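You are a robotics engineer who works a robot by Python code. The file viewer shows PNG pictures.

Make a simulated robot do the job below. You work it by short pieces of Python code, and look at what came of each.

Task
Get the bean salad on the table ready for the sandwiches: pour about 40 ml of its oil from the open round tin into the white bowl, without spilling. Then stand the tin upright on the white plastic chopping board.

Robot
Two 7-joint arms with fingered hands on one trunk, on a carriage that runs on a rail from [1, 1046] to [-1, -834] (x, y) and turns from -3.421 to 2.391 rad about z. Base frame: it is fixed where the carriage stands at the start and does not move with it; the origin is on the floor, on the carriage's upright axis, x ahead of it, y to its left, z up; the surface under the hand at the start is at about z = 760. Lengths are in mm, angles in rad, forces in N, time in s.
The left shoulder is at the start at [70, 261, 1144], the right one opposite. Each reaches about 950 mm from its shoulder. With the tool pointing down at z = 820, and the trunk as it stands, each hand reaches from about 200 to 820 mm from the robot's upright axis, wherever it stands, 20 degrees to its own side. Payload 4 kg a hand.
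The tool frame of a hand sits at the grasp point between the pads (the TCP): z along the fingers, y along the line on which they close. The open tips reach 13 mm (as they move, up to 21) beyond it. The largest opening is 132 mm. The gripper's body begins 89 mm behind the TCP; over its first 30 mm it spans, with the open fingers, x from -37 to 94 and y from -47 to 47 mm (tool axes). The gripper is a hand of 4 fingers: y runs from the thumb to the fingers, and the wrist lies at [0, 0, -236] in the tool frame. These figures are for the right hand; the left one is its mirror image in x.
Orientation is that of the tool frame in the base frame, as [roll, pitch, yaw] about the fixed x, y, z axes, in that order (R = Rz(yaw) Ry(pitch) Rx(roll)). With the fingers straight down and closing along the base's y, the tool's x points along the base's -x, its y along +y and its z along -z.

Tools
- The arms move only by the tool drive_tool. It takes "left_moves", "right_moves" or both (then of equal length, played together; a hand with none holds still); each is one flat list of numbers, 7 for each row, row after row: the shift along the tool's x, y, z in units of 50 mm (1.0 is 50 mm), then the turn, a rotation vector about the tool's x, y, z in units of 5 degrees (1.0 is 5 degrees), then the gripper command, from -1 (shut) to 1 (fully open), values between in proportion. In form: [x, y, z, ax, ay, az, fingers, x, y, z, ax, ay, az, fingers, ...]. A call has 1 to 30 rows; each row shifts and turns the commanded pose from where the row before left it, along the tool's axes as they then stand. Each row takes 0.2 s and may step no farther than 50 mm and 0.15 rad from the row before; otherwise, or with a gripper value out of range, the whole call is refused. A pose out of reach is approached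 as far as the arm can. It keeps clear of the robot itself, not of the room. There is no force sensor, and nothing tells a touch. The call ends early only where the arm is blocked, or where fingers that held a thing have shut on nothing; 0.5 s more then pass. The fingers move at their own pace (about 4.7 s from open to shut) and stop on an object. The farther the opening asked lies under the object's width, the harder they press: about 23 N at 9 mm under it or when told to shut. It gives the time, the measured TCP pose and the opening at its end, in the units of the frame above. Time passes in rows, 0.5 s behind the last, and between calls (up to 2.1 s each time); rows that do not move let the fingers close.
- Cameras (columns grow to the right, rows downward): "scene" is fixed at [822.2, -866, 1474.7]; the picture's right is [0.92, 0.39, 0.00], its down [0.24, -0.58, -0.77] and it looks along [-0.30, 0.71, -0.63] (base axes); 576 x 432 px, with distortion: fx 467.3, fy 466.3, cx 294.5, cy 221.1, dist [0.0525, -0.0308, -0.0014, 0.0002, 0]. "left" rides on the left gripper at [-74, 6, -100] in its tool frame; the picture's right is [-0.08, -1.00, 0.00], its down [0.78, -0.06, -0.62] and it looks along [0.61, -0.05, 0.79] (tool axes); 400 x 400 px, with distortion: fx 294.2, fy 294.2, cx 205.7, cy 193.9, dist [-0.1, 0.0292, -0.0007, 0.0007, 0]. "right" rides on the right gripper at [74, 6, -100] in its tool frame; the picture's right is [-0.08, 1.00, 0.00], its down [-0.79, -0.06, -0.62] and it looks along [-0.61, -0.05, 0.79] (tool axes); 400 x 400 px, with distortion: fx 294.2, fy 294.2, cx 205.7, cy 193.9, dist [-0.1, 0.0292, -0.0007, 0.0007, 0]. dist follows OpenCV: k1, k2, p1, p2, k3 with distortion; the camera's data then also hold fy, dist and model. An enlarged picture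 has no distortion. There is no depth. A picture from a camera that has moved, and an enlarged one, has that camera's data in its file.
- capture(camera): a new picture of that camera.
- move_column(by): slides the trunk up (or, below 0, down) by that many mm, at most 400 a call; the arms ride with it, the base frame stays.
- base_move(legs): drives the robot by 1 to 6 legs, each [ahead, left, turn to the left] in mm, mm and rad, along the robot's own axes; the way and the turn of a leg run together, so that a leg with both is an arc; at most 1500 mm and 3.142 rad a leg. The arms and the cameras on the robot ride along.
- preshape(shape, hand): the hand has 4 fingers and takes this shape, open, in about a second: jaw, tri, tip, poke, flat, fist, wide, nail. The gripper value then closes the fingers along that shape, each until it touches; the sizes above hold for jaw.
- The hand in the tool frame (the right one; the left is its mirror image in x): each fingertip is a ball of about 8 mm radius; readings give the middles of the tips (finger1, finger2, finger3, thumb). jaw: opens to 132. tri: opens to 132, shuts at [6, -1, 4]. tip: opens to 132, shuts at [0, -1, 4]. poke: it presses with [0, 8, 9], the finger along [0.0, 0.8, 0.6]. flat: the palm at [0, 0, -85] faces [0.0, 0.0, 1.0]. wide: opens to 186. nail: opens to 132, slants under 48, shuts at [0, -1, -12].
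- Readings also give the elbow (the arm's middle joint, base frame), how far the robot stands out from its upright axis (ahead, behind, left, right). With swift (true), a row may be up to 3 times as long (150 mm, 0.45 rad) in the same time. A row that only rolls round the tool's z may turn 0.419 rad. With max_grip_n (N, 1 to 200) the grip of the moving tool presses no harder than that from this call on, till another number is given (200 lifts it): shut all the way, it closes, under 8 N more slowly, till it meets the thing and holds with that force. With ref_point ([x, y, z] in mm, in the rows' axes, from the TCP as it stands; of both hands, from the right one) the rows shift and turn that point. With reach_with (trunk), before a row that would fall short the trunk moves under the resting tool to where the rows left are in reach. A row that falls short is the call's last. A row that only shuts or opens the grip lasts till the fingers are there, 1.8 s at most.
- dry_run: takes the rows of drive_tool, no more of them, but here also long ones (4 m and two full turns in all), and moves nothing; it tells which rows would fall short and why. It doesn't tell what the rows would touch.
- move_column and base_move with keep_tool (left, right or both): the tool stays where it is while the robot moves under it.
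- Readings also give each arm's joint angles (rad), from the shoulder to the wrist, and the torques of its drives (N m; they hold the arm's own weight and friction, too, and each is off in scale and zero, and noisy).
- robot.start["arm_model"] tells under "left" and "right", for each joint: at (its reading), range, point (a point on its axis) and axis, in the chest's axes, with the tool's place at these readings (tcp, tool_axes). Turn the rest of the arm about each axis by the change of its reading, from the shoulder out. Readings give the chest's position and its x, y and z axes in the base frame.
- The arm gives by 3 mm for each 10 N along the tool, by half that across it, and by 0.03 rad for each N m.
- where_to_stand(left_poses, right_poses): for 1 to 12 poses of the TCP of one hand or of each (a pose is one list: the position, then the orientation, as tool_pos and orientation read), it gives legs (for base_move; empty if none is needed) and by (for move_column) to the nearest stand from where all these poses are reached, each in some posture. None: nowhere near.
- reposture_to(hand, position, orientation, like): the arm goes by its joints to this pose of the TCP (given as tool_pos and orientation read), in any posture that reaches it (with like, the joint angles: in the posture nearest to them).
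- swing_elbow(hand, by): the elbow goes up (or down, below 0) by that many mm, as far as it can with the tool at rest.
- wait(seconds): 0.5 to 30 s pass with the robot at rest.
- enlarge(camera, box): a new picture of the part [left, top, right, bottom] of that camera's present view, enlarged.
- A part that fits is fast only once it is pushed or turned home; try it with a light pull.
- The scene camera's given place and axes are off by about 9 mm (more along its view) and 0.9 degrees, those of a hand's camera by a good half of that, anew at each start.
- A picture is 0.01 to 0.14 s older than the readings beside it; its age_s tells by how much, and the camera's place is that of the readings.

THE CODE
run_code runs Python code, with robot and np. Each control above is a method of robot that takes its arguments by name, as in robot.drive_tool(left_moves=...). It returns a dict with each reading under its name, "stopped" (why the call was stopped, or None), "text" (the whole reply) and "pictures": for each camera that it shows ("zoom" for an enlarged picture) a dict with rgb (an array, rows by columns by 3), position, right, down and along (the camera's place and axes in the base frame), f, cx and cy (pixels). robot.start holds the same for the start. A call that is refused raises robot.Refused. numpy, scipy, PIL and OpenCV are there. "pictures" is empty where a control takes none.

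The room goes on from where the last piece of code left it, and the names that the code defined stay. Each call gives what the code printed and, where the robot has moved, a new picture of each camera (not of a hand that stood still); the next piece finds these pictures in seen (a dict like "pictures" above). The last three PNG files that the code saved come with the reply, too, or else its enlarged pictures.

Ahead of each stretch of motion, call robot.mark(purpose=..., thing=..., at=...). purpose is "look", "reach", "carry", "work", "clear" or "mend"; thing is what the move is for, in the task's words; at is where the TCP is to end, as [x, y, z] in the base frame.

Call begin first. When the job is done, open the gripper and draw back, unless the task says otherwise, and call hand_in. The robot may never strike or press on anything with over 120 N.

Request:
begin()

```text
The code runs in /workdir/runs/start0.
time: 0.0
left_tool_pos: [559.6, 6.6, 1146.4]
left_orientation: [-3.141, -0.001, -3.141]
left_finger_gap: 131.7
left_shape: jaw
left_fingertips: [[-22.8, 74.5, 4.7], [-0.4, 74.1, 5.1], [23.2, 74.3, 5.4], [-0.1, -76.5, 3.9]]
left_joint angles: [1.93, 0.159, -1.466, 1.1, -1.316, 1.869, -0.572]
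left_joint torques: [22.3, 3.81, 10.25, -3.11, 0.9, 0.02, -0.47]
left_elbow: [420.3, 289.4, 1275.4]
right_tool_pos: [470.2, -477.1, 1156.5]
right_orientation: [3.14, 0.0, -3.141]
right_finger_gap: 132.1
right_shape: jaw
right_fingertips: [[23.2, 74.7, 5.1], [0.0, 73.7, 5.2], [-22.4, 73.2, 5.1], [0.4, -74.7, 3.8]]
right_joint angles: [-0.148, 2.358, 0.047, 1.538, -0.785, 1.477, 1.581]
right_joint torques: [8.59, 12.17, 7.47, -5.86, 1.16, 0.2, 0.06]
right_elbow: [141.2, -520.6, 1398.6]
trunk travel left (down, up): [-621.0, 319.0]
robot x, y, heading: [2.3, 1.6, 0.003]
stands out: [665.0, 218.0, 1257.0, 1044.0]
chest position: [0.7, -0.0, 1144.2]
chest axes: [[1.0, 0.0, 0.0], [0.0, 1.0, 0.0], [0.0, 0.0, 1.0]]
at 0 s; pictures: scene, right, left
```

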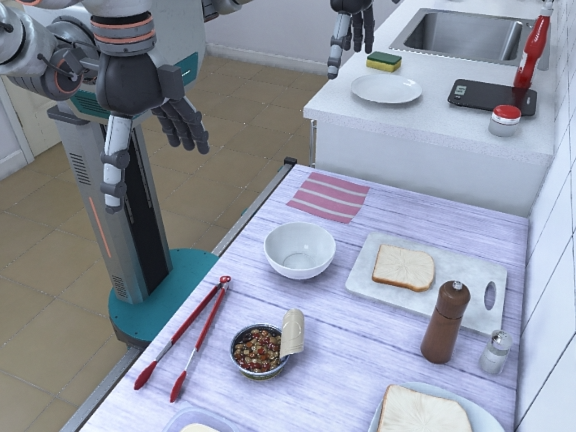

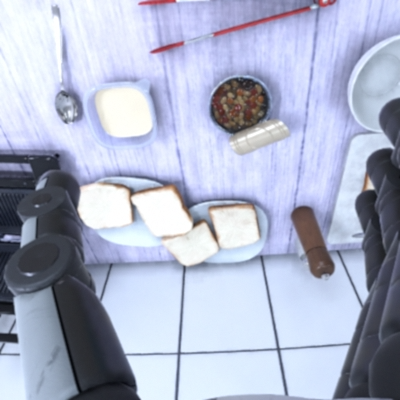

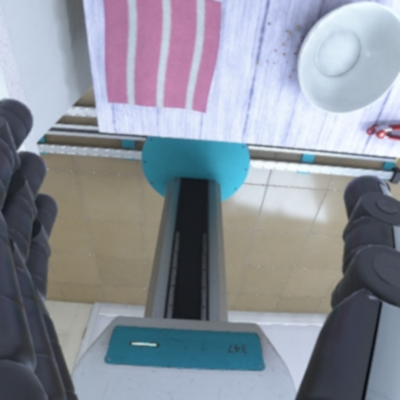

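```python
from PIL import Image
import cv2, json
print(robot.start.keys())
for k,v in robot.start['pictures'].items():
    print(k,{a:b for a,b in v.items() if a!='rgb'})
print(robot.start['arm_model'])
z1=robot.enlarge(camera='scene',box=[215,290,325,400]); 
z2=robot.enlarge(camera='right',box=[195,60,305,170]); 
z3=robot.enlarge(camera='scene',box=[240,190,530,400]); 
for z in (z1,z2,z3):
    print(z['text'], z['pictures']['zoom']['rgb'].shape,{a:b for a,b in z['pictures']['zoom'].items() if a!='rgb'})
```

```text
dict_keys(['stopped', 'text', 'time', 'left_tool_pos', 'left_orientation', 'left_finger_gap', 'left_shape', 'left_fingertips', 'left_joint angles', 'left_joint torques', 'left_elbow', 'right_tool_pos', 'right_orientation', 'right_finger_gap', 'right_shape', 'right_fingertips', 'right_joint angles', 'right_joint torques', 'right_elbow', 'trunk travel left (down, up)', 'robot x, y, heading', 'stands out', 'chest position', 'chest axes', 'pictures', 'arm_model'])
scene {'position': array([ 822.2, -866. , 1474.7]), 'right': array([0.9226, 0.3857, 0.    ]), 'down': array([ 0.2445, -0.585 , -0.7733]), 'along': array([-0.2982,  0.7135, -0.634 ]), 'f': 467.3, 'cx': 294.5, 'cy': 221.1, 'fy': 466.3, 'dist': array([ 0.0525, -0.0308, -0.0014,  0.0002,  0.    ]), 'model': 'radial', 'age_s': 0.054}
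right {'position': array([ 396.6, -471. , 1253.2]), 'right': array([ 7.960e-02,  9.969e-01, -9.000e-04]), 'down': array([ 0.7842, -0.062 ,  0.6174]), 'along': array([ 0.6154, -0.0498, -0.7867]), 'f': 294.2, 'cx': 205.7, 'cy': 193.9, 'fy': 294.2, 'dist': array([-0.1   ,  0.0292, -0.0007,  0.0007,  0.    ]), 'model': 'radial', 'age_s': 0.028}
left {'position': array([ 632.9,   10.9, 1247. ]), 'right': array([ 7.73e-02, -9.97e-01,  7.00e-04]), 'down': array([-0.785 , -0.0604,  0.6167]), 'along': array([-0.6147, -0.0482, -0.7872]), 'f': 294.2, 'cx': 205.7, 'cy': 193.9, 'fy': 294.2, 'dist': array([-0.1   ,  0.0292, -0.0007,  0.0007,  0.    ]), 'model': 'radial', 'age_s': 0.044}
{'left': {'at': [1.93068, 0.15865, -1.46625, 1.10008, -1.3165, 1.86942, -0.57194], 'range': [[-1.15192, 2.96706], [-0.40143, 2.56563], [-2.56563, 2.56563], [0.03491, 2.51327], [-2.86234, 2.86234], [-2.00713, 2.00713], [-3.00197, 3.00197]], 'point': [[70.0, 187.9, 0.0], [70.0, 261.0, 0.0], [173.3, 278.7, 38.9], [417.8, 289.1, 134.4], [496.8, 222.5, 173.0], [558.6, 6.9, 239.1], [558.6, 6.9, 184.1]], 'axis': [[0.0, -1.0, 0.0], [-0.3521, 0.0, 0.936], [-0.9242, -0.1581, -0.3477], [0.3657, -0.1031, -0.925], [-0.5175, 0.8036, -0.2941], [0.8407, 0.5414, 0.0], [0.0, -0.0001, 1.0]], 'slides': [False, False, False, False, False, False, False], 'tcp': [558.6, 7.0, 2.7], 'tool_axes': [[-1.0, -0.0001, 0.0], [-0.0001, 1.0, 0.0001], [0.0, 0.0001, -1.0]]}, 'right': {'at': [-0.14905, 2.35864, 0.0466, 1.53746, -0.78505, 1.47725, 1.58197], 'range': [[-1.15192, 2.96706], [-0.40143, 2.56563], [-2.56563, 2.56563], [0.03491, 2.51327], [-2.86234, 2.86234], [-2.00713, 2.00713], [-3.00197, 3.00197]], 'point': [[70.0, -188.0, 0.0], [70.0, -261.1, 0.0], [81.8, -339.9, 78.4], [140.3, -522.8, 257.5], [247.9, -543.9, 269.8], [471.0,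 -477.1, 249.0], [471.0, -477.1, 194.0]], 'axis': [[0.0, -1.0, 0.0], [-0.9889, 0.0, 0.1486], [0.1053, -0.7054, 0.701], [0.0586, 0.7081, 0.7037], [0.9957, 0.0095, -0.0925], [-0.0096, 1.0, -0.0003], [0.001, -0.0002, -1.0]], 'slides': [False, False, False, False, False, False, False], 'tcp': [471.2, -477.1, 12.7], 'tool_axes': [[-1.0, 0.0015, -0.001], [0.0015, 1.0, -0.0002], [0.001, -0.0002, -1.0]]}}
3.98 times; it has an f, cx and cy of its own (435, 576, 3) {'position': array([ 822.2, -866. , 1474.7]), 'right': array([0.9226, 0.3857, 0.    ]), 'down': array([ 0.2445, -0.585 , -0.7733]), 'along': array([-0.2982,  0.7135, -0.634 ]), 'f': 1859.9, 'cx': 385.2, 'cy': -274.6, 'age_s': 0.054}
3.51 times; it has an f, cx and cy of its own (400, 400, 3) {'position': array([ 396.6, -471. , 1253.2]), 'right': array([ 7.960e-02,  9.969e-01, -9.000e-04]), 'down': array([ 0.7842, -0.062 ,  0.6174]), 'along': array([ 0.6154, -0.0498, -0.7867]), 'f': 1032.6, 'cx': 39.7, 'cy': 483.9, 'age_s': 0.028}
2.01 times; it has an f, cx and cy of its own (435, 576, 3) {'position': array([ 822.2, -866. , 1474.7]), 'right': array([0.9226, 0.3857, 0.    ]), 'down': array([ 0.2445, -0.585 , -0.7733]), 'along': array([-0.2982,  0.7135, -0.634 ]), 'f': 937.1, 'cx': 109.1, 'cy': 70.1, 'age_s': 0.054}
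at 0 s; pictures: 002_zoom.png, 003_zoom.png, 004_zoom.png
```

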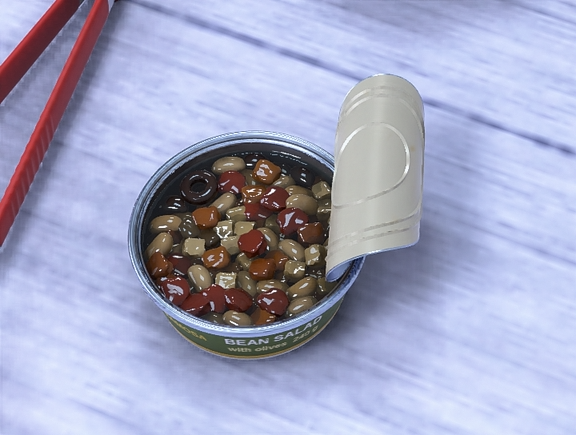

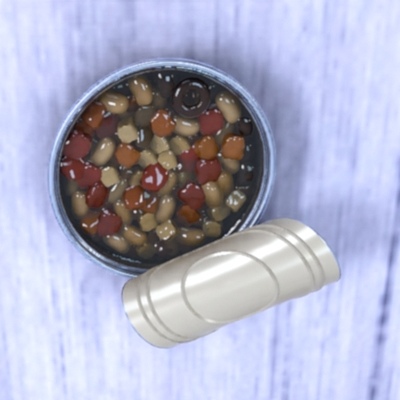

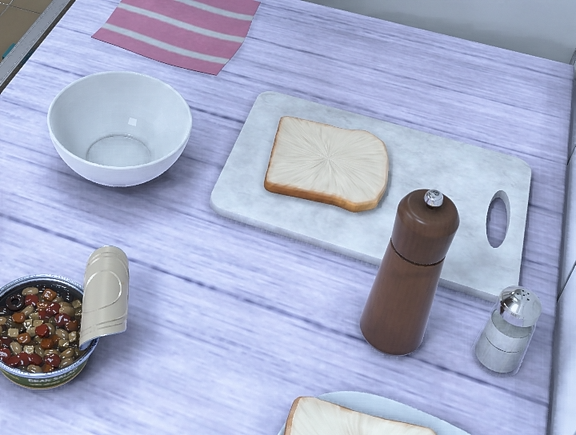

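```python
S0=robot.start['pictures']
def Z(cam,box):
    return robot.enlarge(camera=cam,box=box)['pictures']['zoom']
zb=Z('scene',[255,210,345,290])
zl=Z('left',[280,0,400,120])
zbd=Z('scene',[335,220,520,345])
```

```text
at 0 s; pictures: 005_zoom.png, 006_zoom.png, 007_zoom.png
```

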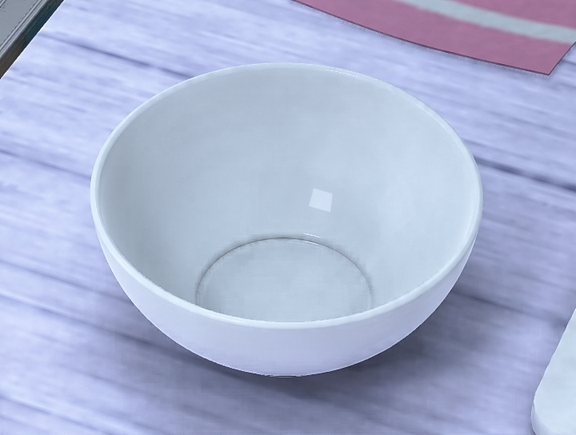

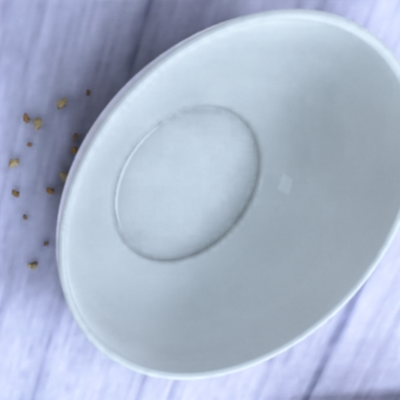

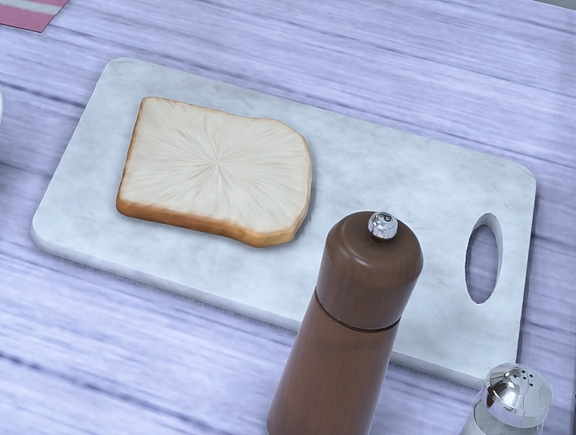

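```python
def save(p,name,s=2):
    im=p['rgb'] if isinstance(p,dict) else p
    Image.fromarray(im).resize((int(im.shape[1]*s),int(im.shape[0]*s)),Image.LANCZOS).save(name)
save(S0['scene'],'a.png',2.5); save(S0['right'],'b.png',2.5); save(S0['left'],'c.png',2.5)
```

```text
at 0 s; pictures: a.png, b.png, c.png
```

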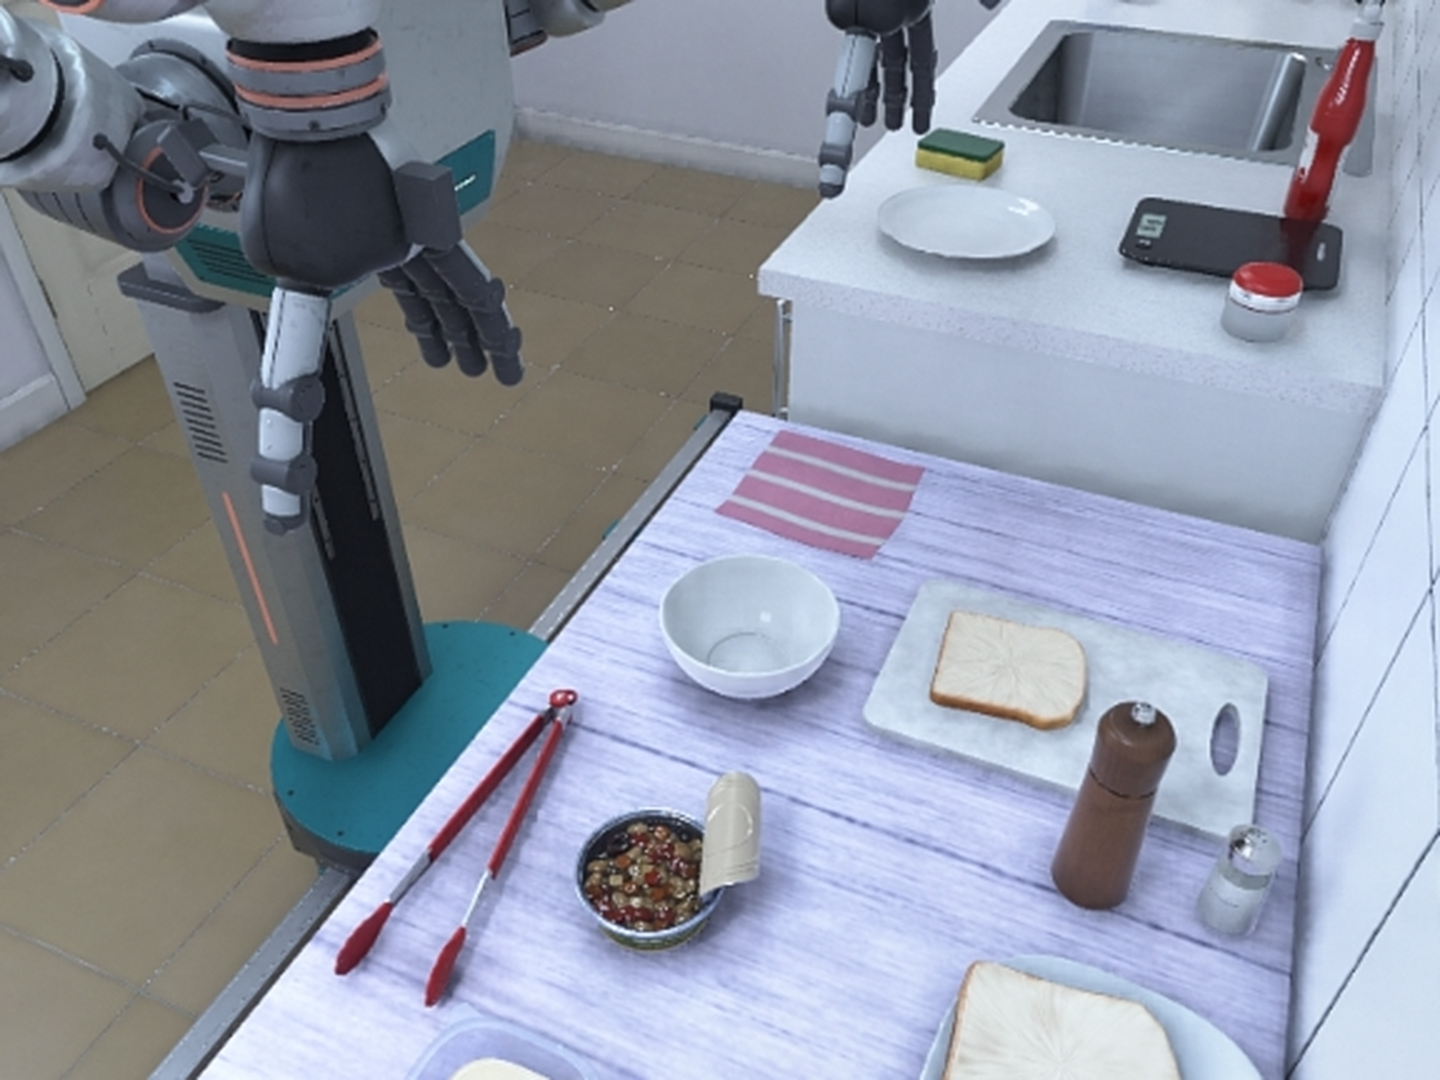

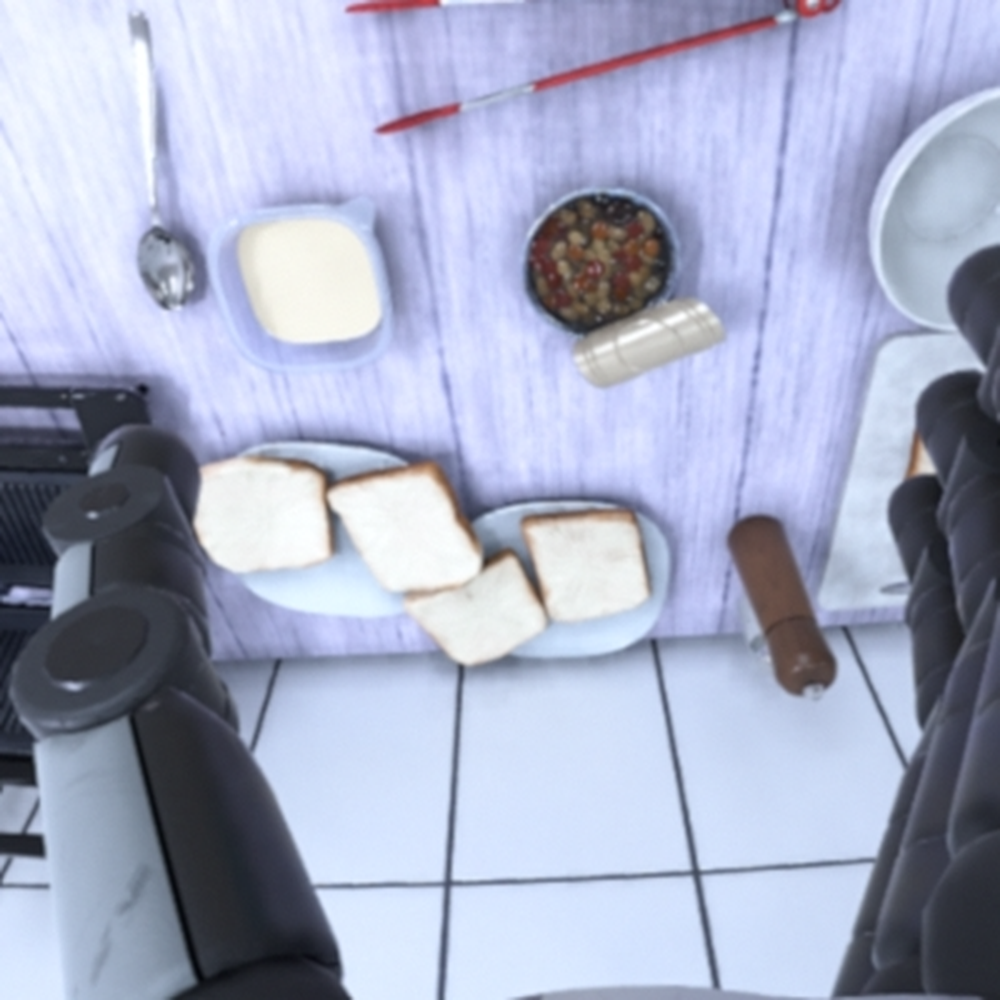

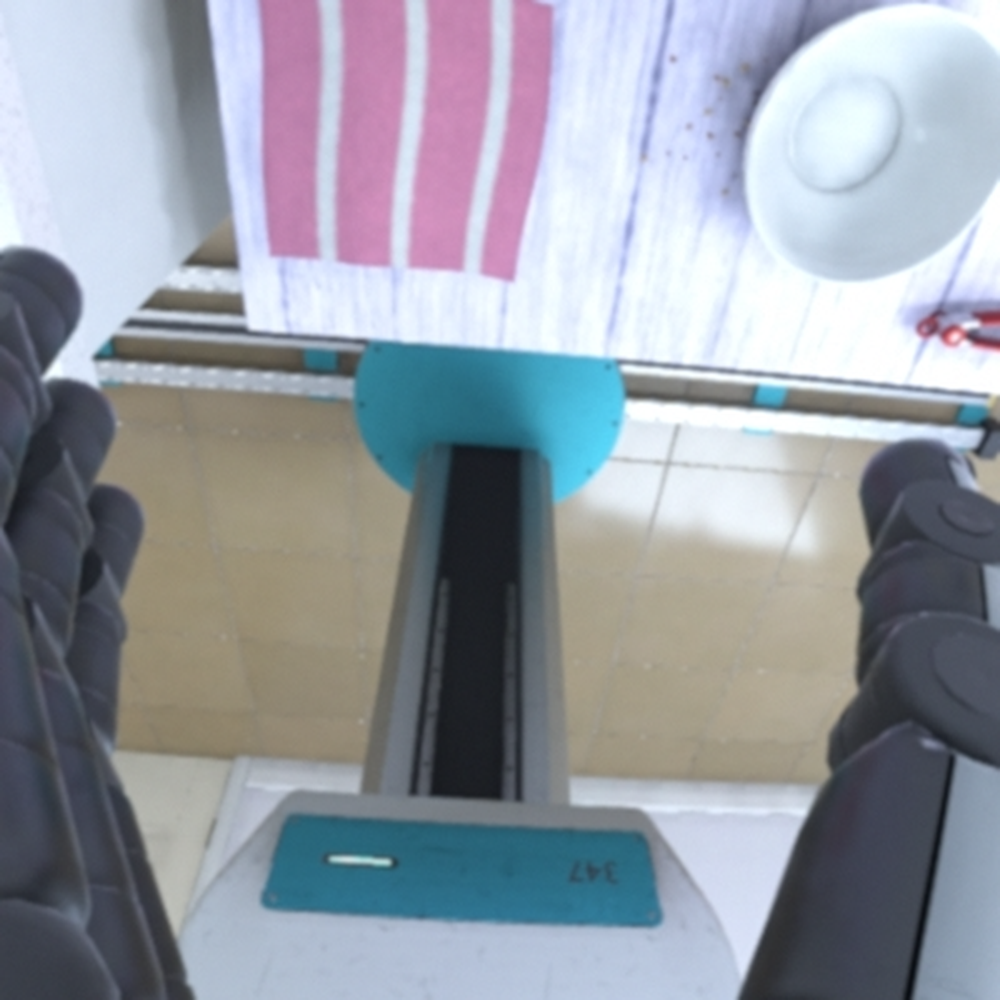

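```python
from scipy.optimize import least_squares
from scipy.spatial.transform import Rotation as Rot
def ray(p,u,v):
    f=p['f'];fy=p.get('fy',f)
    if 'dist' in p:
        K=np.array([[f,0,p['cx']],[0,fy,p['cy']],[0,0,1.]])
        x,y=cv2.undistortPoints(np.array([[[u,v]]],float),K,np.array(p['dist'],float))[0,0]
    else:
        x,y=(u-p['cx'])/f,(v-p['cy'])/fy
    d=np.array(p['right'])*x+np.array(p['down'])*y+np.array(p['along'])
    return np.array(p['position'],float),d/np.linalg.norm(d)
def onz(p,u,v,z):
    o,d=ray(p,u,v); return o+d*(z-o[2])/d[2]
def proj(p,P):
    P=np.atleast_2d(np.array(P,float))-np.array(p['position'])
    c=np.stack([P@p['right'],P@p['down'],P@p['along']],1)
    f=p['f'];fy=p.get('fy',f)
    K=np.array([[f,0,p['cx']],[0,fy,p['cy']],[0,0,1.]])
    return cv2.projectPoints(c,np.zeros(3),np.zeros(3),K,np.array(p.get('dist',np.zeros(5)),float))[0][:,0,:]
def tri(obs):
    A=np.zeros((3,3));b=np.zeros(3)
    rs=[ray(*o) for o in obs]
    for o,d in rs:
        M=np.eye(3)-np.outer(d,d);A+=M;b+=M@o
    P=np.linalg.solve(A,b)
    return P,[round(float(np.linalg.norm(np.cross(P-o,d))),1) for o,d in rs]
def circ(P):
    P=np.array(P)[:,:2]
    A=np.c_[2*P,np.ones(len(P))];s=np.linalg.lstsq(A,(P**2).sum(1),rcond=None)[0]
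    r=np.sqrt(s[2]+s[0]**2+s[1]**2)
    return s[:2],r,np.std(np.linalg.norm(P-s[:2],axis=1))
np.set_printoptions(precision=1,suppress=True)
Z1=z1['pictures']['zoom'];Z2=z2['pictures']['zoom'];Z3=z3['pictures']['zoom']
t1=[(128,232),(140,183),(175,150),(215,135),(255,131),(300,139),(330,154),(364,260),(345,296),(310,322),(250,336),(200,328),(160,302),(137,270)]
t2=[(50,172),(62,122),(100,78),(165,58),(225,75),(262,114),(276,163),(267,207),(120,273),(75,240),(56,205)]
b1=[(90,195),(110,137),(160,93),(220,69),(282,62),(350,71),(420,103),(465,150),(483,205),(465,258),(410,301),(350,321),(285,328),(215,319),(150,291),(108,250)]
b2=[(290,10),(230,22),(160,60),(110,115),(75,180),(58,255),(75,320),(120,362),(180,379),(250,366),(320,326),(375,270),(350,22),(390,57)]
for z in (790,800,805,810,820,830,840):
    print(z,'tin',circ([onz(Z1,*q,z) for q in t1]),circ([onz(Z2,*q,z) for q in t2]))
for z in (800,810,820,830,840):
    print(z,'bowl',circ([onz(zb,*q,z) for q in b1]),circ([onz(zl,*q,z) for q in b2]))
print('olive',tri([(Z1,199,185),(Z2,192,98)]))
print('red',tri([(Z1,251,240),(Z2,154,177)]))
print('tongs tip',tri([(S0['scene'],430/2.5,1003/2.5),(S0['right'],378/2.5,130/2.5)]))
print('pepper top',tri([(S0['scene'],1144/2.5,712/2.5),(S0['right'],813/2.5,692/2.5)]))
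print('table corner',tri([(S0['scene'],741/2.5,411/2.5),(S0['left'],248/2.5,329/2.5)]))
print('cloth corner',tri([(S0['scene'],716/2.5,511/2.5),(S0['left'],514/2.5,281/2.5)]))
print('cloth corner',tri([(S0['scene'],782/2.5,430/2.5),(S0['left'],270/2.5,256/2.5)]))
print('tongs ring',tri([(S0['scene'],567/2.5,695/2.5),(S0['left'],928/2.5,326/2.5)]))
```

```text
790 tin (array([ 578.8, -437.4]), np.float64(53.245687992714934), np.float64(1.2256977803738824)) (array([ 582.7, -429.6]), np.float64(51.85109602976271), np.float64(0.7885518051597025))
800 tin (array([ 582.3, -443.7]), np.float64(52.46803810236078), np.float64(1.2077965421618595)) (array([ 578.7, -430.5]), np.float64(50.73168549371872), np.float64(0.7715278024576426))
805 tin (array([ 584.1, -446.8]), np.float64(52.07921315718249), np.float64(1.1988459230558557)) (array([ 576.7, -430.9]), np.float64(50.17198022569212), np.float64(0.7630158011066054))
810 tin (array([ 585.9, -449.9]), np.float64(51.690388212002425), np.float64(1.1898953039498839)) (array([ 574.7, -431.4]), np.float64(49.61227495766561), np.float64(0.7545037997555963))
820 tin (array([ 589.4, -456.2]), np.float64(50.91273832164855), np.float64(1.1719940657378713)) (array([ 570.6, -432.2]), np.float64(48.49286442161265), np.float64(0.7374797970535422))
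830 tin (array([ 593. , -462.5]), np.float64(50.13508843129616), np.float64(1.1540928275259066)) (array([ 566.6, -433.1]), np.float64(47.37345388556291), np.float64(0.7204557943514817))
840 tin (array([ 596.6, -468.7]), np.float64(49.35743854093679), np.float64(1.13619158931391)) (array([ 562.6, -434. ]), np.float64(46.25404334951601), np.float64(0.7034317916494147))
800 bowl (array([ 545.7, -176. ]), np.float64(77.50802738799307), np.float64(0.8173361302569403)) (array([ 544.4, -213.4]), np.float64(80.15914229123598), np.float64(0.6023542087733728))
810 bowl (array([ 549.8, -186.3]), np.float64(76.35924974773897), np.float64(0.8052220628159927)) (array([ 546.3, -208.4]), np.float64(78.36587288875234), np.float64(0.5888787231184808))
820 bowl (array([ 553.9, -196.5]), np.float64(75.21047210748381), np.float64(0.7931079953750022)) (array([ 548.3, -203.4]), np.float64(76.57260348626659), np.float64(0.5754032374635712))
830 bowl (array([ 558. , -206.7]), np.float64(74.06169446722875), np.float64(0.7809939279339999)) (array([ 550.3, -198.4]), np.float64(74.77933408378357), np.float64(0.5619277518086924))
840 bowl (array([ 562.1, -216.9]), np.float64(72.91291682697347), np.float64(0.7688798604929551)) (array([ 552.3, -193.4]), np.float64(72.98606468129964), np.float64(0.5484522661537906))
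olive (array([ 547.9, -418.7,  784.7]), [3.9, 3.9])
red (array([ 582.5, -436.2,  785.3]), [4.1, 4.1])
tongs tip (array([ 487.9, -567.2,  768.1]), [4.6, 4.6])
pepper top (array([ 864.3, -288. ,  924. ]), [4.3, 4.3])
table corner (array([382.7, 189.4, 751.4]), [4.6, 4.6])
cloth corner (array([435.8,  -4.4, 758.2]), [4.2, 4.2])
cloth corner (array([441.7, 165.8, 754.3]), [4.8, 4.8])
tongs ring (array([ 433.7, -302.1,  775.1]), [2.1, 2.1])
at 0 s; pictures: none, as the robot has not moved
```

```python
def Rm(o): return Rot.from_euler('xyz',o).as_matrix()
def tips(r,h): return np.array(r[h+'_tool_pos'])+np.array(r[h+'_fingertips'])@Rm(r[h+'_orientation']).T
def draw(p,pts,name,s=2,col=(255,0,0),rad=2,lines=()):
    im=cv2.resize(p['rgb'],None,fx=s,fy=s,interpolation=cv2.INTER_CUBIC)
    if len(pts):
        for q in proj(p,pts): cv2.circle(im,(int(round((q[0]+.5)*s-.5)),int(round((q[1]+.5)*s-.5))),rad,col,-1)
    for L in lines:
        q=((proj(p,L)+.5)*s-.5)
        cv2.polylines(im,[np.round(q*16).astype(np.int32)],False,col,1,cv2.LINE_AA,4)
    Image.fromarray(im).save(name)
zr_t=Z('scene',[90,100,230,225]); zl_t=Z('scene',[310,10,400,90])
draw(zr_t,tips(robot.start,'right'),'a.png');draw(zl_t,tips(robot.start,'left'),'b.png')
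print(proj(zr_t,tips(robot.start,'right'))*2,proj(zl_t,tips(robot.start,'left'))*2)
zt=Z('scene',[222,303,314,385]); save(zt,'c.png',2)
```

```text
[[664.2 273. ]
 [761.5 298.5]
 [858.7 321.7]
 [260.5 715. ]] [[688.5 398. ]
 [571.8 384.7]
 [451.7 369.2]
 [304.1 665.7]]
at 0 s; pictures: a.png, b.png, c.png
```

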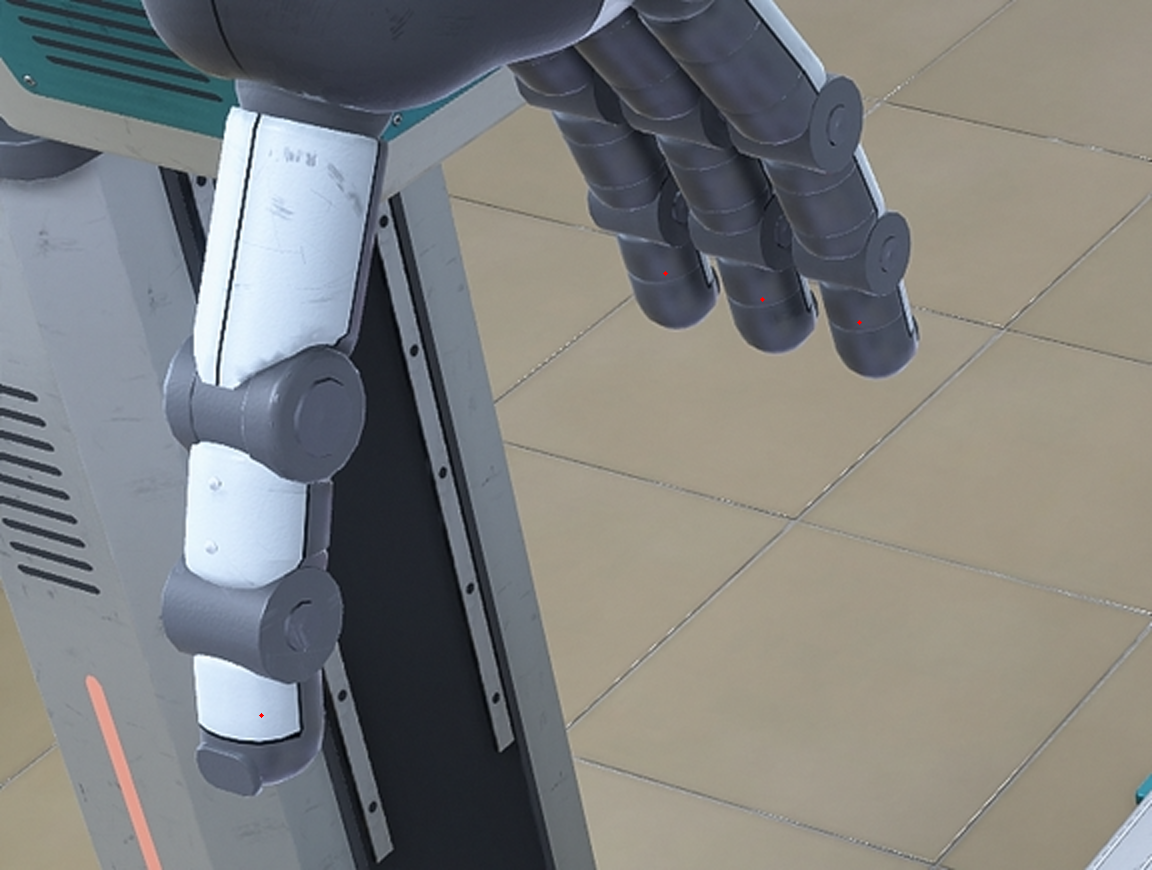

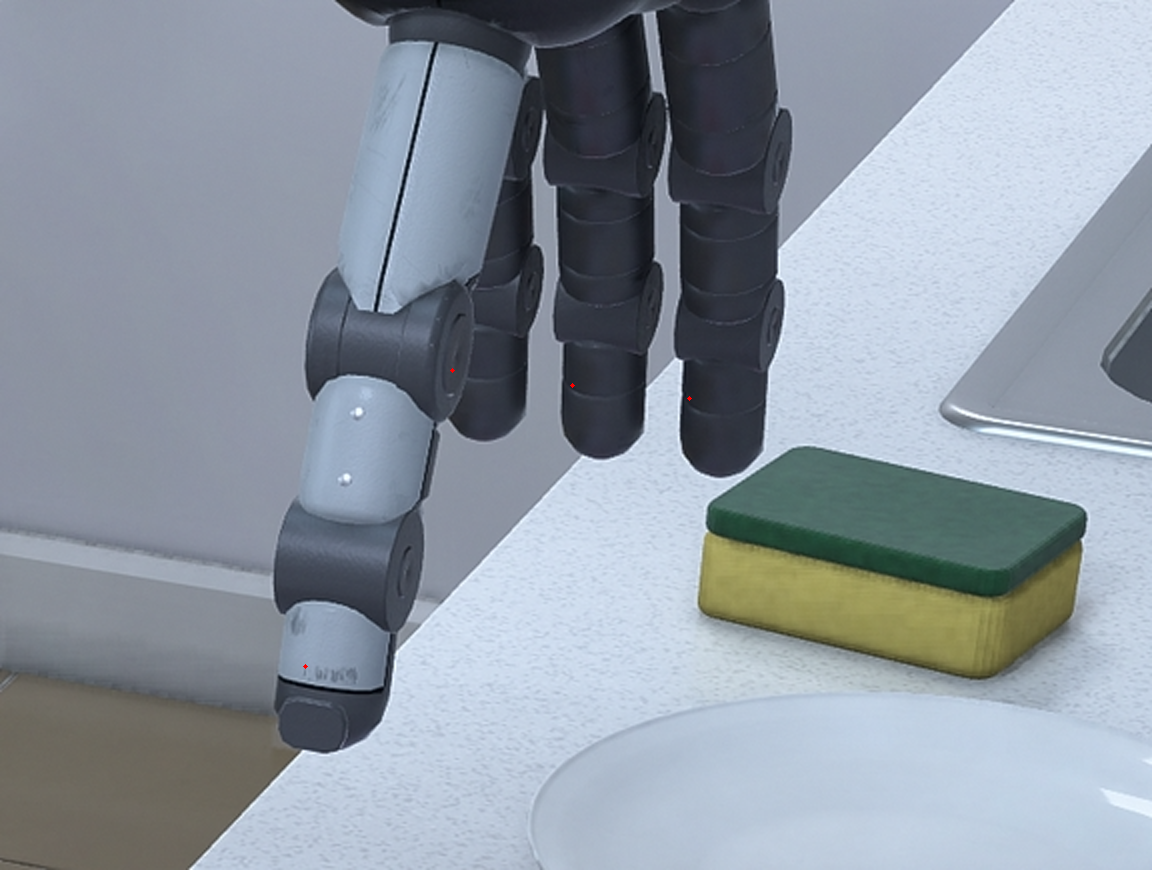

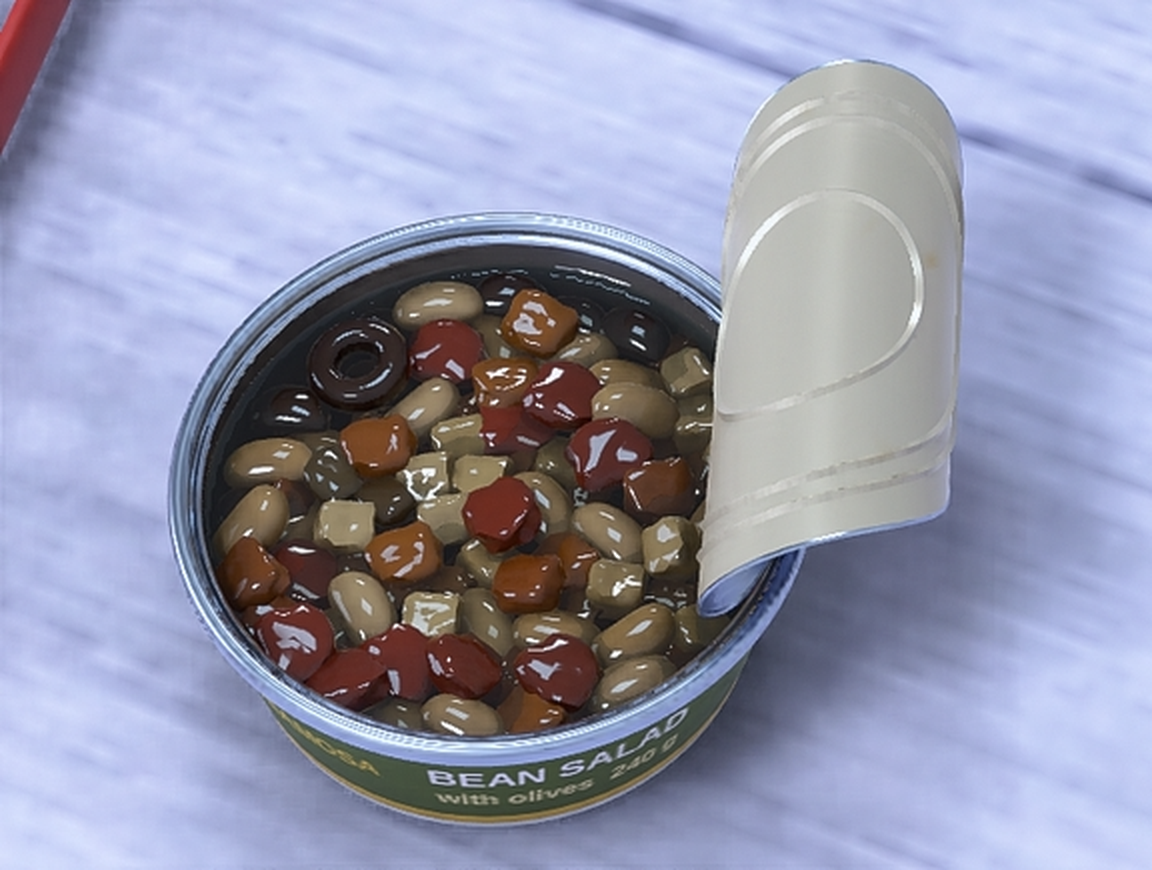

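```python
def corr(p,c):
    q=dict(p);R=Rot.from_rotvec(c[3:6]).as_matrix()
    A=np.stack([p['right'],p['down'],p['along']],1); 
    q['position']=np.array(p['position'])+A@c[:3]
    B=A@R
    q['right'],q['down'],q['along']=B[:,0],B[:,1],B[:,2]
    return q
h=lambda u,v,s=2:((u+.5)/s-.5,(v+.5)/s-.5)
known=[(zr_t,h(674,288),tips(robot.start,'right')[0]),(zr_t,h(773,312),tips(robot.start,'right')[1]),(zr_t,h(876,336),tips(robot.start,'right')[2]),(zr_t,h(263,728),tips(robot.start,'right')[3]),
(zl_t,h(722,435),tips(robot.start,'left')[0]),(zl_t,h(603,417),tips(robot.start,'left')[1]),(zl_t,h(486,400),tips(robot.start,'left')[2]),(zl_t,h(333,695),tips(robot.start,'left')[3])]
sc,rc,lc=S0['scene'],S0['right'],S0['left']
feat=[([('s',Z1,(199,185)),('r',Z2,(192,98))],None),([('s',Z1,(251,240)),('r',Z2,(154,177))],None),
([('s',sc,h(430,1003,2.5)),('r',rc,h(378,130,2.5))],None),([('s',sc,h(1144,712,2.5)),('r',rc,h(813,692,2.5))],None),
([('s',sc,h(741,411,2.5)),('l',lc,h(248,329,2.5))],760),([('s',sc,h(716,511,2.5)),('l',lc,h(514,281,2.5))],761),([('s',sc,h(782,430,2.5)),('l',lc,h(270,256,2.5))],761),
([('s',sc,h(567,695,2.5)),('l',lc,h(928,326,2.5))],None),
([('s',sc,h(975,963,2.5)),('r',rc,h(634,514,2.5))],None)]
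def dist_ray(p,uv,P):
    o,d=ray(p,*uv); return np.cross(P-o,d)
def res(x):
    C={'s':x[0:6],'r':x[6:12],'l':x[12:18]}
    r=list(x[0:3]/[5,5,8])+list(x[3:6]/0.009)+list(x[6:9]/[3,3,4.5])+list(x[9:12]/0.005)+list(x[12:15]/[3,3,4.5])+list(x[15:18]/0.005)
    for p,uv,P in known: r+=list(dist_ray(corr(p,C['s']),uv,P)/1.5)
    for obs,z in feat:
        o=[(corr(p,C[k]),*uv) for k,p,uv in obs]
        P,_=tri(o)
        for p,u,v in o: r+=list(dist_ray(p,(u,v),P)/1.0)
        if z: r.append((P[2]-z)/2.5)
    for (cx,cy,cz,cr),sets in ((x[18:22],[('s',Z1,t1),('r',Z2,t2)]),(x[22:26],[('s',zb,b1),('l',zl,b2),('r',rc,[h(870,230,2.5),h(890,160,2.5),h(940,112,2.5),h(995,88,2.5),h(885,290,2.5),h(930,326,2.5)])])):
        for k,p,pts in sets:
            pp=corr(p,C[k])
            for q in pts: r.append((np.linalg.norm(onz(pp,*q,cz)[:2]-[cx,cy])-cr)/1.0)
    return np.array(r)
x0=np.r_[np.zeros(18),580,-435,795,51,550,-200,825,75]
sol=least_squares(res,x0,x_scale=np.r_[[1,1,1,.002,.002,.002]*3,np.ones(8)])
X=sol.x;np.set_printoptions(precision=3,suppress=True);print(X,sol.cost)
print('sd',np.sqrt(np.diag(np.linalg.inv(sol.jac.T@sol.jac))))
CS,CR,CL=X[0:6],X[6:12],X[12:18]
np.set_printoptions(precision=1,suppress=True)
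for obs,z in feat: print(tri([(corr(p,{'s':CS,'r':CR,'l':CL}[k]),*uv) for k,p,uv in obs]))
B=corr(zbd,CS)
for n,q,z in [('board',(113,54),770),('board',(25,238),770),('board',(538,168),770),('board',(514,388),770),('bread',(143,97),782),('bread',(117,198),782),('bread',(292,232),782),('bread',(311,170),782),('bread',(282,121),782),('breadlow',(120,213),770),('breadlow',(294,240),770),('hole',(465,265),770),('hole',(502,250),770),('hole',(489,212),770),('hole',(479,303),770)]:
    print(n,onz(B,*q,z))
scc=corr(sc,CS)
print('wall',onz(scc,*h(1322,548,2.5),760),onz(scc,*h(1283,1075,2.5),760))
print('pepper base',onz(scc,*h(1091,875,2.5),760),'salt',onz(scc,*h(1228,912,2.5),760))
print('tongs',[onz(scc,*h(*q,2.5),768) for q in [(430,1003),(340,970),(565,700)]])
```

```text
[  -1.745   -4.548    4.262    0.001    0.001   -0.015   -2.198    5.053
  -10.397    0.003   -0.009    0.015   -0.72    -2.426   -0.102    0.001
    0.001   -0.003  580.83  -433.675  796.151   52.57   553.343 -197.284
  828.306   74.739] 52.987983923371424
sd [2.622 1.986 2.786 0.002 0.003 0.003 2.186 2.223 1.716 0.004 0.004 0.004
 2.332 2.047 2.138 0.004 0.004 0.003 1.732 1.835 1.92  0.283 1.511 1.892
 1.399 0.28 ]
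(array([ 548.5, -419.1,  791. ]), [0.8, 0.8])
(array([ 583. , -437.1,  792.7]), [0.5, 0.5])
(array([ 486.8, -567.1,  772. ]), [1.1, 1.1])
(array([ 858.7, -297.4,  940.8]), [0.3, 0.3])
(array([383.3, 188.6, 756.4]), [0.3, 0.3])
(array([437.1,  -3.3, 763. ]), [0.2, 0.2])
(array([442.6, 164.4, 761.3]), [0.1, 0.1])
(array([ 436.1, -298.8,  777.4]), [0.8, 0.8])
(array([ 801.8, -411. ,  791.1]), [0.1, 0.1])
board [662.9 -24.4 770. ]
board [ 661.8 -224.7  770. ]
board [961.4 -22.2 770. ]
board [ 961.5 -220.7  770. ]
bread [697.8 -75.3 782. ]
bread [ 708.1 -177.9  782. ]
bread [ 818.7 -161.7  782. ]
bread [ 819.7 -100.4  782. ]
bread [792.5 -60.2 782. ]
breadlow [ 711.8 -178.5  770. ]
breadlow [ 821.2 -156.1  770. ]
hole [ 925.  -133.4  770. ]
hole [ 945.5 -110.5  770. ]
hole [934.6 -78.9 770. ]
hole [ 936.3 -162.2  770. ]
wall [997.5 185.4 760. ] [ 995.  -387.8  760. ]
pepper base [ 860.4 -287.5  760. ] salt [ 953.2 -279.3  760. ]
tongs [array([ 485.7, -564.7,  768. ]), array([ 418.1, -568.3,  768. ]), array([ 431.4, -296.7,  768. ])]
at 0 s; pictures: none, as the robot has not moved
```

```python
zt2=Z('right',[200,65,298,163]); save(zt2,'a.png',2.5)
zb2=Z('right',[300,20,400,150]); save(zb2,'b.png',2.5)
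print(robot.where_to_stand(right_poses=[[581,-434,780,np.pi,0,-np.pi+0.4],[885,-110,792,np.pi,0,-np.pi+0.4]])['text'])
```

```text
legs: [[0.0, 0.0, 1.047]]
by: -100.0
at 0 s; pictures: scene, a.png, b.png
```

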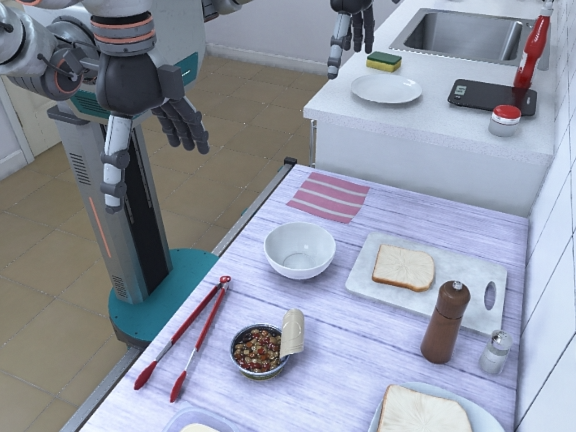

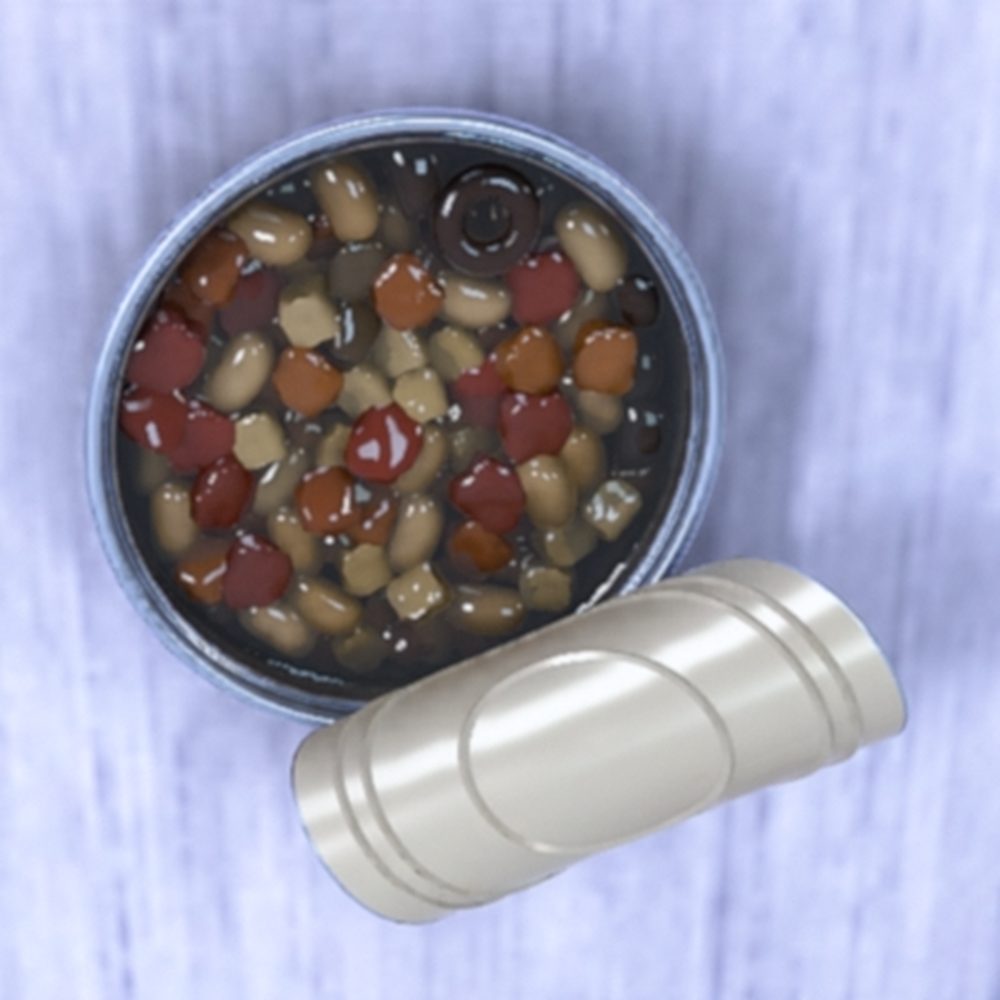

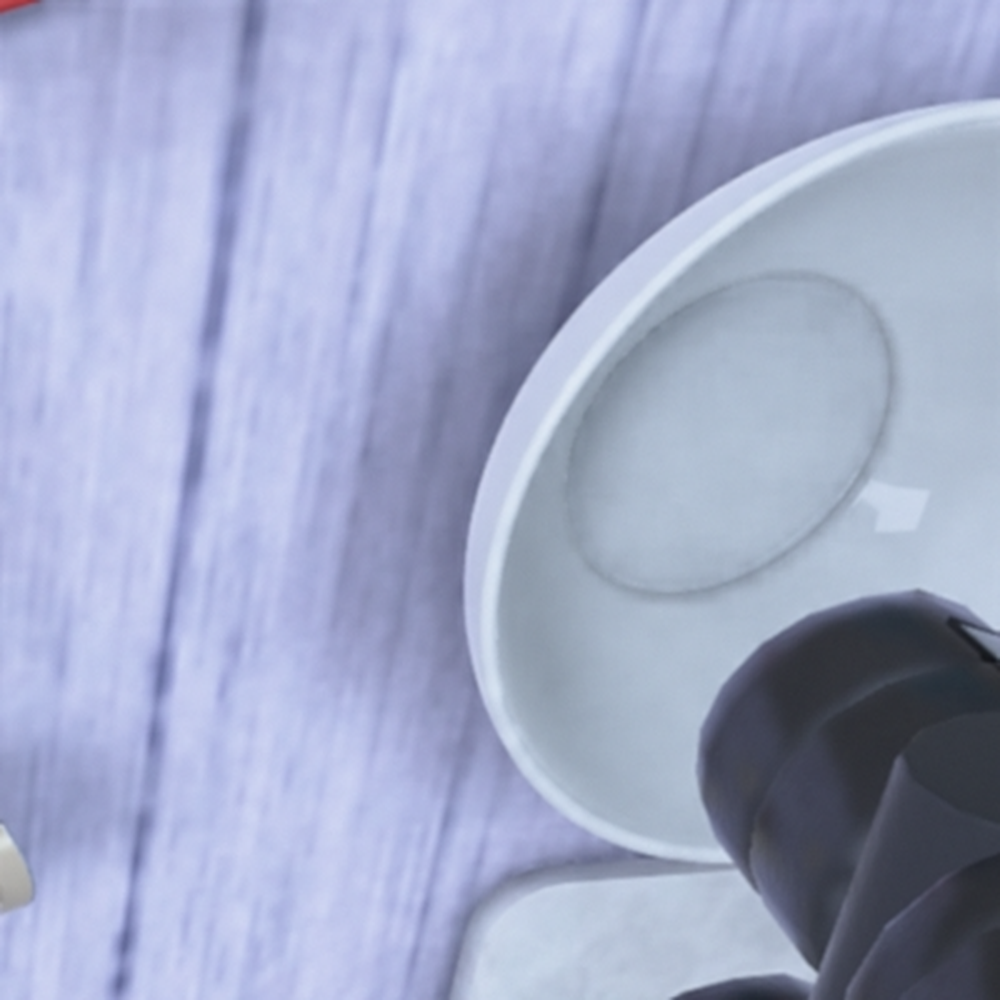

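```python
T1=[h(*q) for q in [(168,505),(182,420),(228,335),(300,271),(400,225),(510,210),(620,224),(710,270),(800,560),(762,622),(695,683),(595,732),(480,749),(370,734),(275,690),(205,615),(177,560)]]
T2=[h(*q,2.5) for q in [(84,455),(100,365),(160,255),(240,172),(330,122),(430,108),(530,126),(625,182),(695,270),(726,380),(712,480),(675,560),(300,722),(220,690),(140,620),(97,535)]]
B3=[h(*q,2.5) for q in [(985,100),(880,121),(780,178),(680,256),(590,352),(520,465),(483,570),(482,680),(520,772),(600,835),(700,864)]]
F1=[(196,297),(206,270),(235,247),(275,237),(320,243),(355,265),(372,295)]
F2=[(205,105),(240,116),(259,150),(255,192),(225,236),(170,261),(130,248),(114,208),(127,160),(162,120)]
F3=[h(*q,2.5) for q in [(790,272),(860,295),(891,370),(865,470),(790,550),(670,596),(600,575),(567,500),(600,390),(690,305)]]
feat2=[([('s',zt,h(358,362)),('r',zt2,h(487,218,2.5))],None),([('s',zt,h(501,511)),('r',zt2,h(384,443,2.5))],None),([('s',zt,h(346,520)),('r',zt2,h(307,315,2.5))],None),([('s',zt,h(669,545)),('r',zt2,h(415,592,2.5))],None)]+feat[2:]
def res(x):
    C={'s':x[0:6],'r':x[6:12],'l':x[12:18]}
    r=list(x[0:3]/[5,5,8])+list(x[3:6]/0.009)+list(x[6:9]/[3,3,4.5])+list(x[9:12]/0.006)+list(x[12:15]/[3,3,4.5])+list(x[15:18]/0.006)
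    for p,uv,P in known: r+=list(dist_ray(corr(p,C['s']),uv,P)/1.5)
    for obs,z in feat2:
        o=[(corr(p,C[k]),*uv) for k,p,uv in obs]
        P,_=tri(o)
        for p,u,v in o: r+=list(dist_ray(p,(u,v),P)/1.0)
        if z: r.append((P[2]-z)/2.5)
    for (cx,cy,cz,cr),sets in ((x[18:22],[('s',zt,T1),('r',zt2,T2)]),(x[22:26],[('s',zb,b1),('l',zl,b2),('r',zb2,B3)]),(np.r_[x[22:24],x[26:28]],[('s',zb,F1),('l',zl,F2),('r',zb2,F3)])):
        for k,p,pts in sets:
            pp=corr(p,C[k])
            for q in pts: r.append((np.linalg.norm(onz(pp,*q,cz)[:2]-[cx,cy])-cr)/1.0)
    return np.array(r)
sol=least_squares(res,np.r_[X[:26],768,35],x_scale=np.r_[[1,1,1,.002,.002,.002]*3,np.ones(10)])
X=sol.x;np.set_printoptions(precision=3,suppress=True);print(X,sol.cost)
CS,CR,CL=X[0:6],X[6:12],X[12:18]
np.set_printoptions(precision=1,suppress=True)
print(sol.fun)
TC=X[18:21].copy();TR=X[21];BC=X[22:25].copy();BR=X[25]
def lid(pl,rr=1,n=200):
    phi,r0,a0,k,Rl=pl
    t=np.linspace(0,2*np.pi,n);s=Rl-rr*Rl*np.cos(t);w=rr*Rl*np.sin(t)
    a=a0-k*s
    u=r0+(np.sin(a0)-np.sin(a))/k; zz=(np.cos(a)-np.cos(a0))/k-2
    e=np.array([np.cos(phi),np.sin(phi),0]);g=np.array([-np.sin(phi),np.cos(phi),0])
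    return TC+np.outer(u,e)+np.outer(w,g)+np.outer(zz,[0,0,1])
L1=[h(*q) for q in [(697,605),(712,585),(750,563),(800,549),(870,535),(925,522),(946,510),(735,160),(760,105),(800,75),(850,60),(900,68),(940,105),(960,160),(735,608)]]
L2=[h(*q,2.5) for q in [(310,735),(291,775),(305,835),(345,890),(410,923),(750,559),(810,575),(865,625),(900,685),(903,728)]]
def rl(pl):
    r=[]
    for p,pts in ((corr(zt,CS),L1),(corr(zt2,CR),L2)):
        q=proj(p,lid(pl,n=1500))
        r+=[np.min(np.linalg.norm(q-np.array(u),axis=1)) for u in pts]
    return r
sl=least_squares(rl,[0.45,46,2.0,0.04,46],x_scale=[.05,1,.05,.002,1]);PL=sl.x;print(list(PL),sl.cost)
Lp=lid(PL);e=np.array([np.cos(PL[0]),np.sin(PL[0]),0]);print('lid u',((Lp-TC)@e).min(),((Lp-TC)@e).max(),'z',Lp[:,2].max())
def ring(c,r,n=100):
    t=np.linspace(0,2*np.pi,n);return np.array(c)+np.c_[r*np.cos(t),r*np.sin(t),0*t]
draw(corr(zt,CS),[],'a.png',lines=[Lp,ring(TC,TR),ring([*TC[:2],760],TR-2.5)])
draw(corr(zt2,CR),[],'b.png',lines=[Lp,ring(TC,TR)])
```

```text
[  -2.859   -1.9      6.285    0.005    0.001   -0.01    -3.249    0.743
   -4.941    0.002   -0.003    0.008   -1.02    -1.692    0.106   -0.
   -0.003   -0.003  578.326 -433.911  798.579   51.886  551.686 -195.789
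  827.955   74.731  770.576   34.42 ] 21.535363266006577
[-0.6 -0.4  0.8  0.5  0.1 -1.2 -1.1  0.2 -1.1  0.4 -0.5  1.3 -0.3 -0.6
  0.  -0.  -0.4 -0.6 -0.3 -0.2  0.1 -0.  -0.1 -0.1  0.2 -0.3 -0.6  0.1
 -0.1 -0.1 -0.2 -0.   0.1  0.1  0.1  0.3  0.2  0.  -0.1  0.2  0.2  0.3
 -0.1  0.   0.1  0.1 -0.1  0.  -0.2  0.1  0.1  0.2 -0.2  0.1 -0.   0.
  0.   0.  -0.   0.   0.  -0.  -0.  -0.   0.  -0.   0.1 -0.1 -0.1 -0.1
  0.1 -0.   0.2 -0.  -0.  -0.1  0.1 -0.1  0.1  0.1  0.2 -0.  -0.2 -0.1
 -1.1 -0.  -0.  -0.  -0.   0.   0.   0.9 -0.  -0.1 -0.1 -0.   0.1  0.
  0.3  0.2  1.   0.6  0.3 -1.   0.5 -0.2  0.1  0.   0.1 -0.1  0.1  0.4
  0.1  0.2 -0.  -0.1 -0.3  0.2 -0.2  0.4  0.2 -0.  -0.1 -0.3 -0.2  0.2
  0.1  0.5  0.1 -0.8 -1.6 -0.6  0.5  0.5  0.3 -0.   0.1  0.4 -0.2 -0.7
 -0.   0.3  0.5  0.3 -0.8 -1.  -0.3  0.8  1.1  0.5 -1.  -1.6  0.2  1.1
  0.3 -0.5 -0.3  0.   0.1 -0.5  0.1  0.1  0.7 -0.3 -0.7  0.9  0.7 -0.4
  0.1 -0.3 -0.1  0.8 -0.2 -1.1  0.3  1.6  0.2 -0.5 -0.5 -0.2  0.4  0.3
  0.2 -0.4  0.3 -0.2 -0.4 -0.3 -0.  -0.  -0.3  0.6  0.6  0.4  0.1  0.4
  0.5  0.7  0.7 -0.1 -0.5  0.4  0.1  0.1 -0.7 -0.3 -0.7  0.1  0.3 -0.5
 -0.5 -0.7]
[np.float64(0.5220800258307126), np.float64(28.816003067998956), np.float64(1.66974579180757), np.float64(0.029114499746780542), np.float64(45.734857094267205)] 1112.8228786149382
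lid u 28.64834354664544 91.77009363176644 z 834.3191202472182
at 0 s; pictures: a.png, b.png
```

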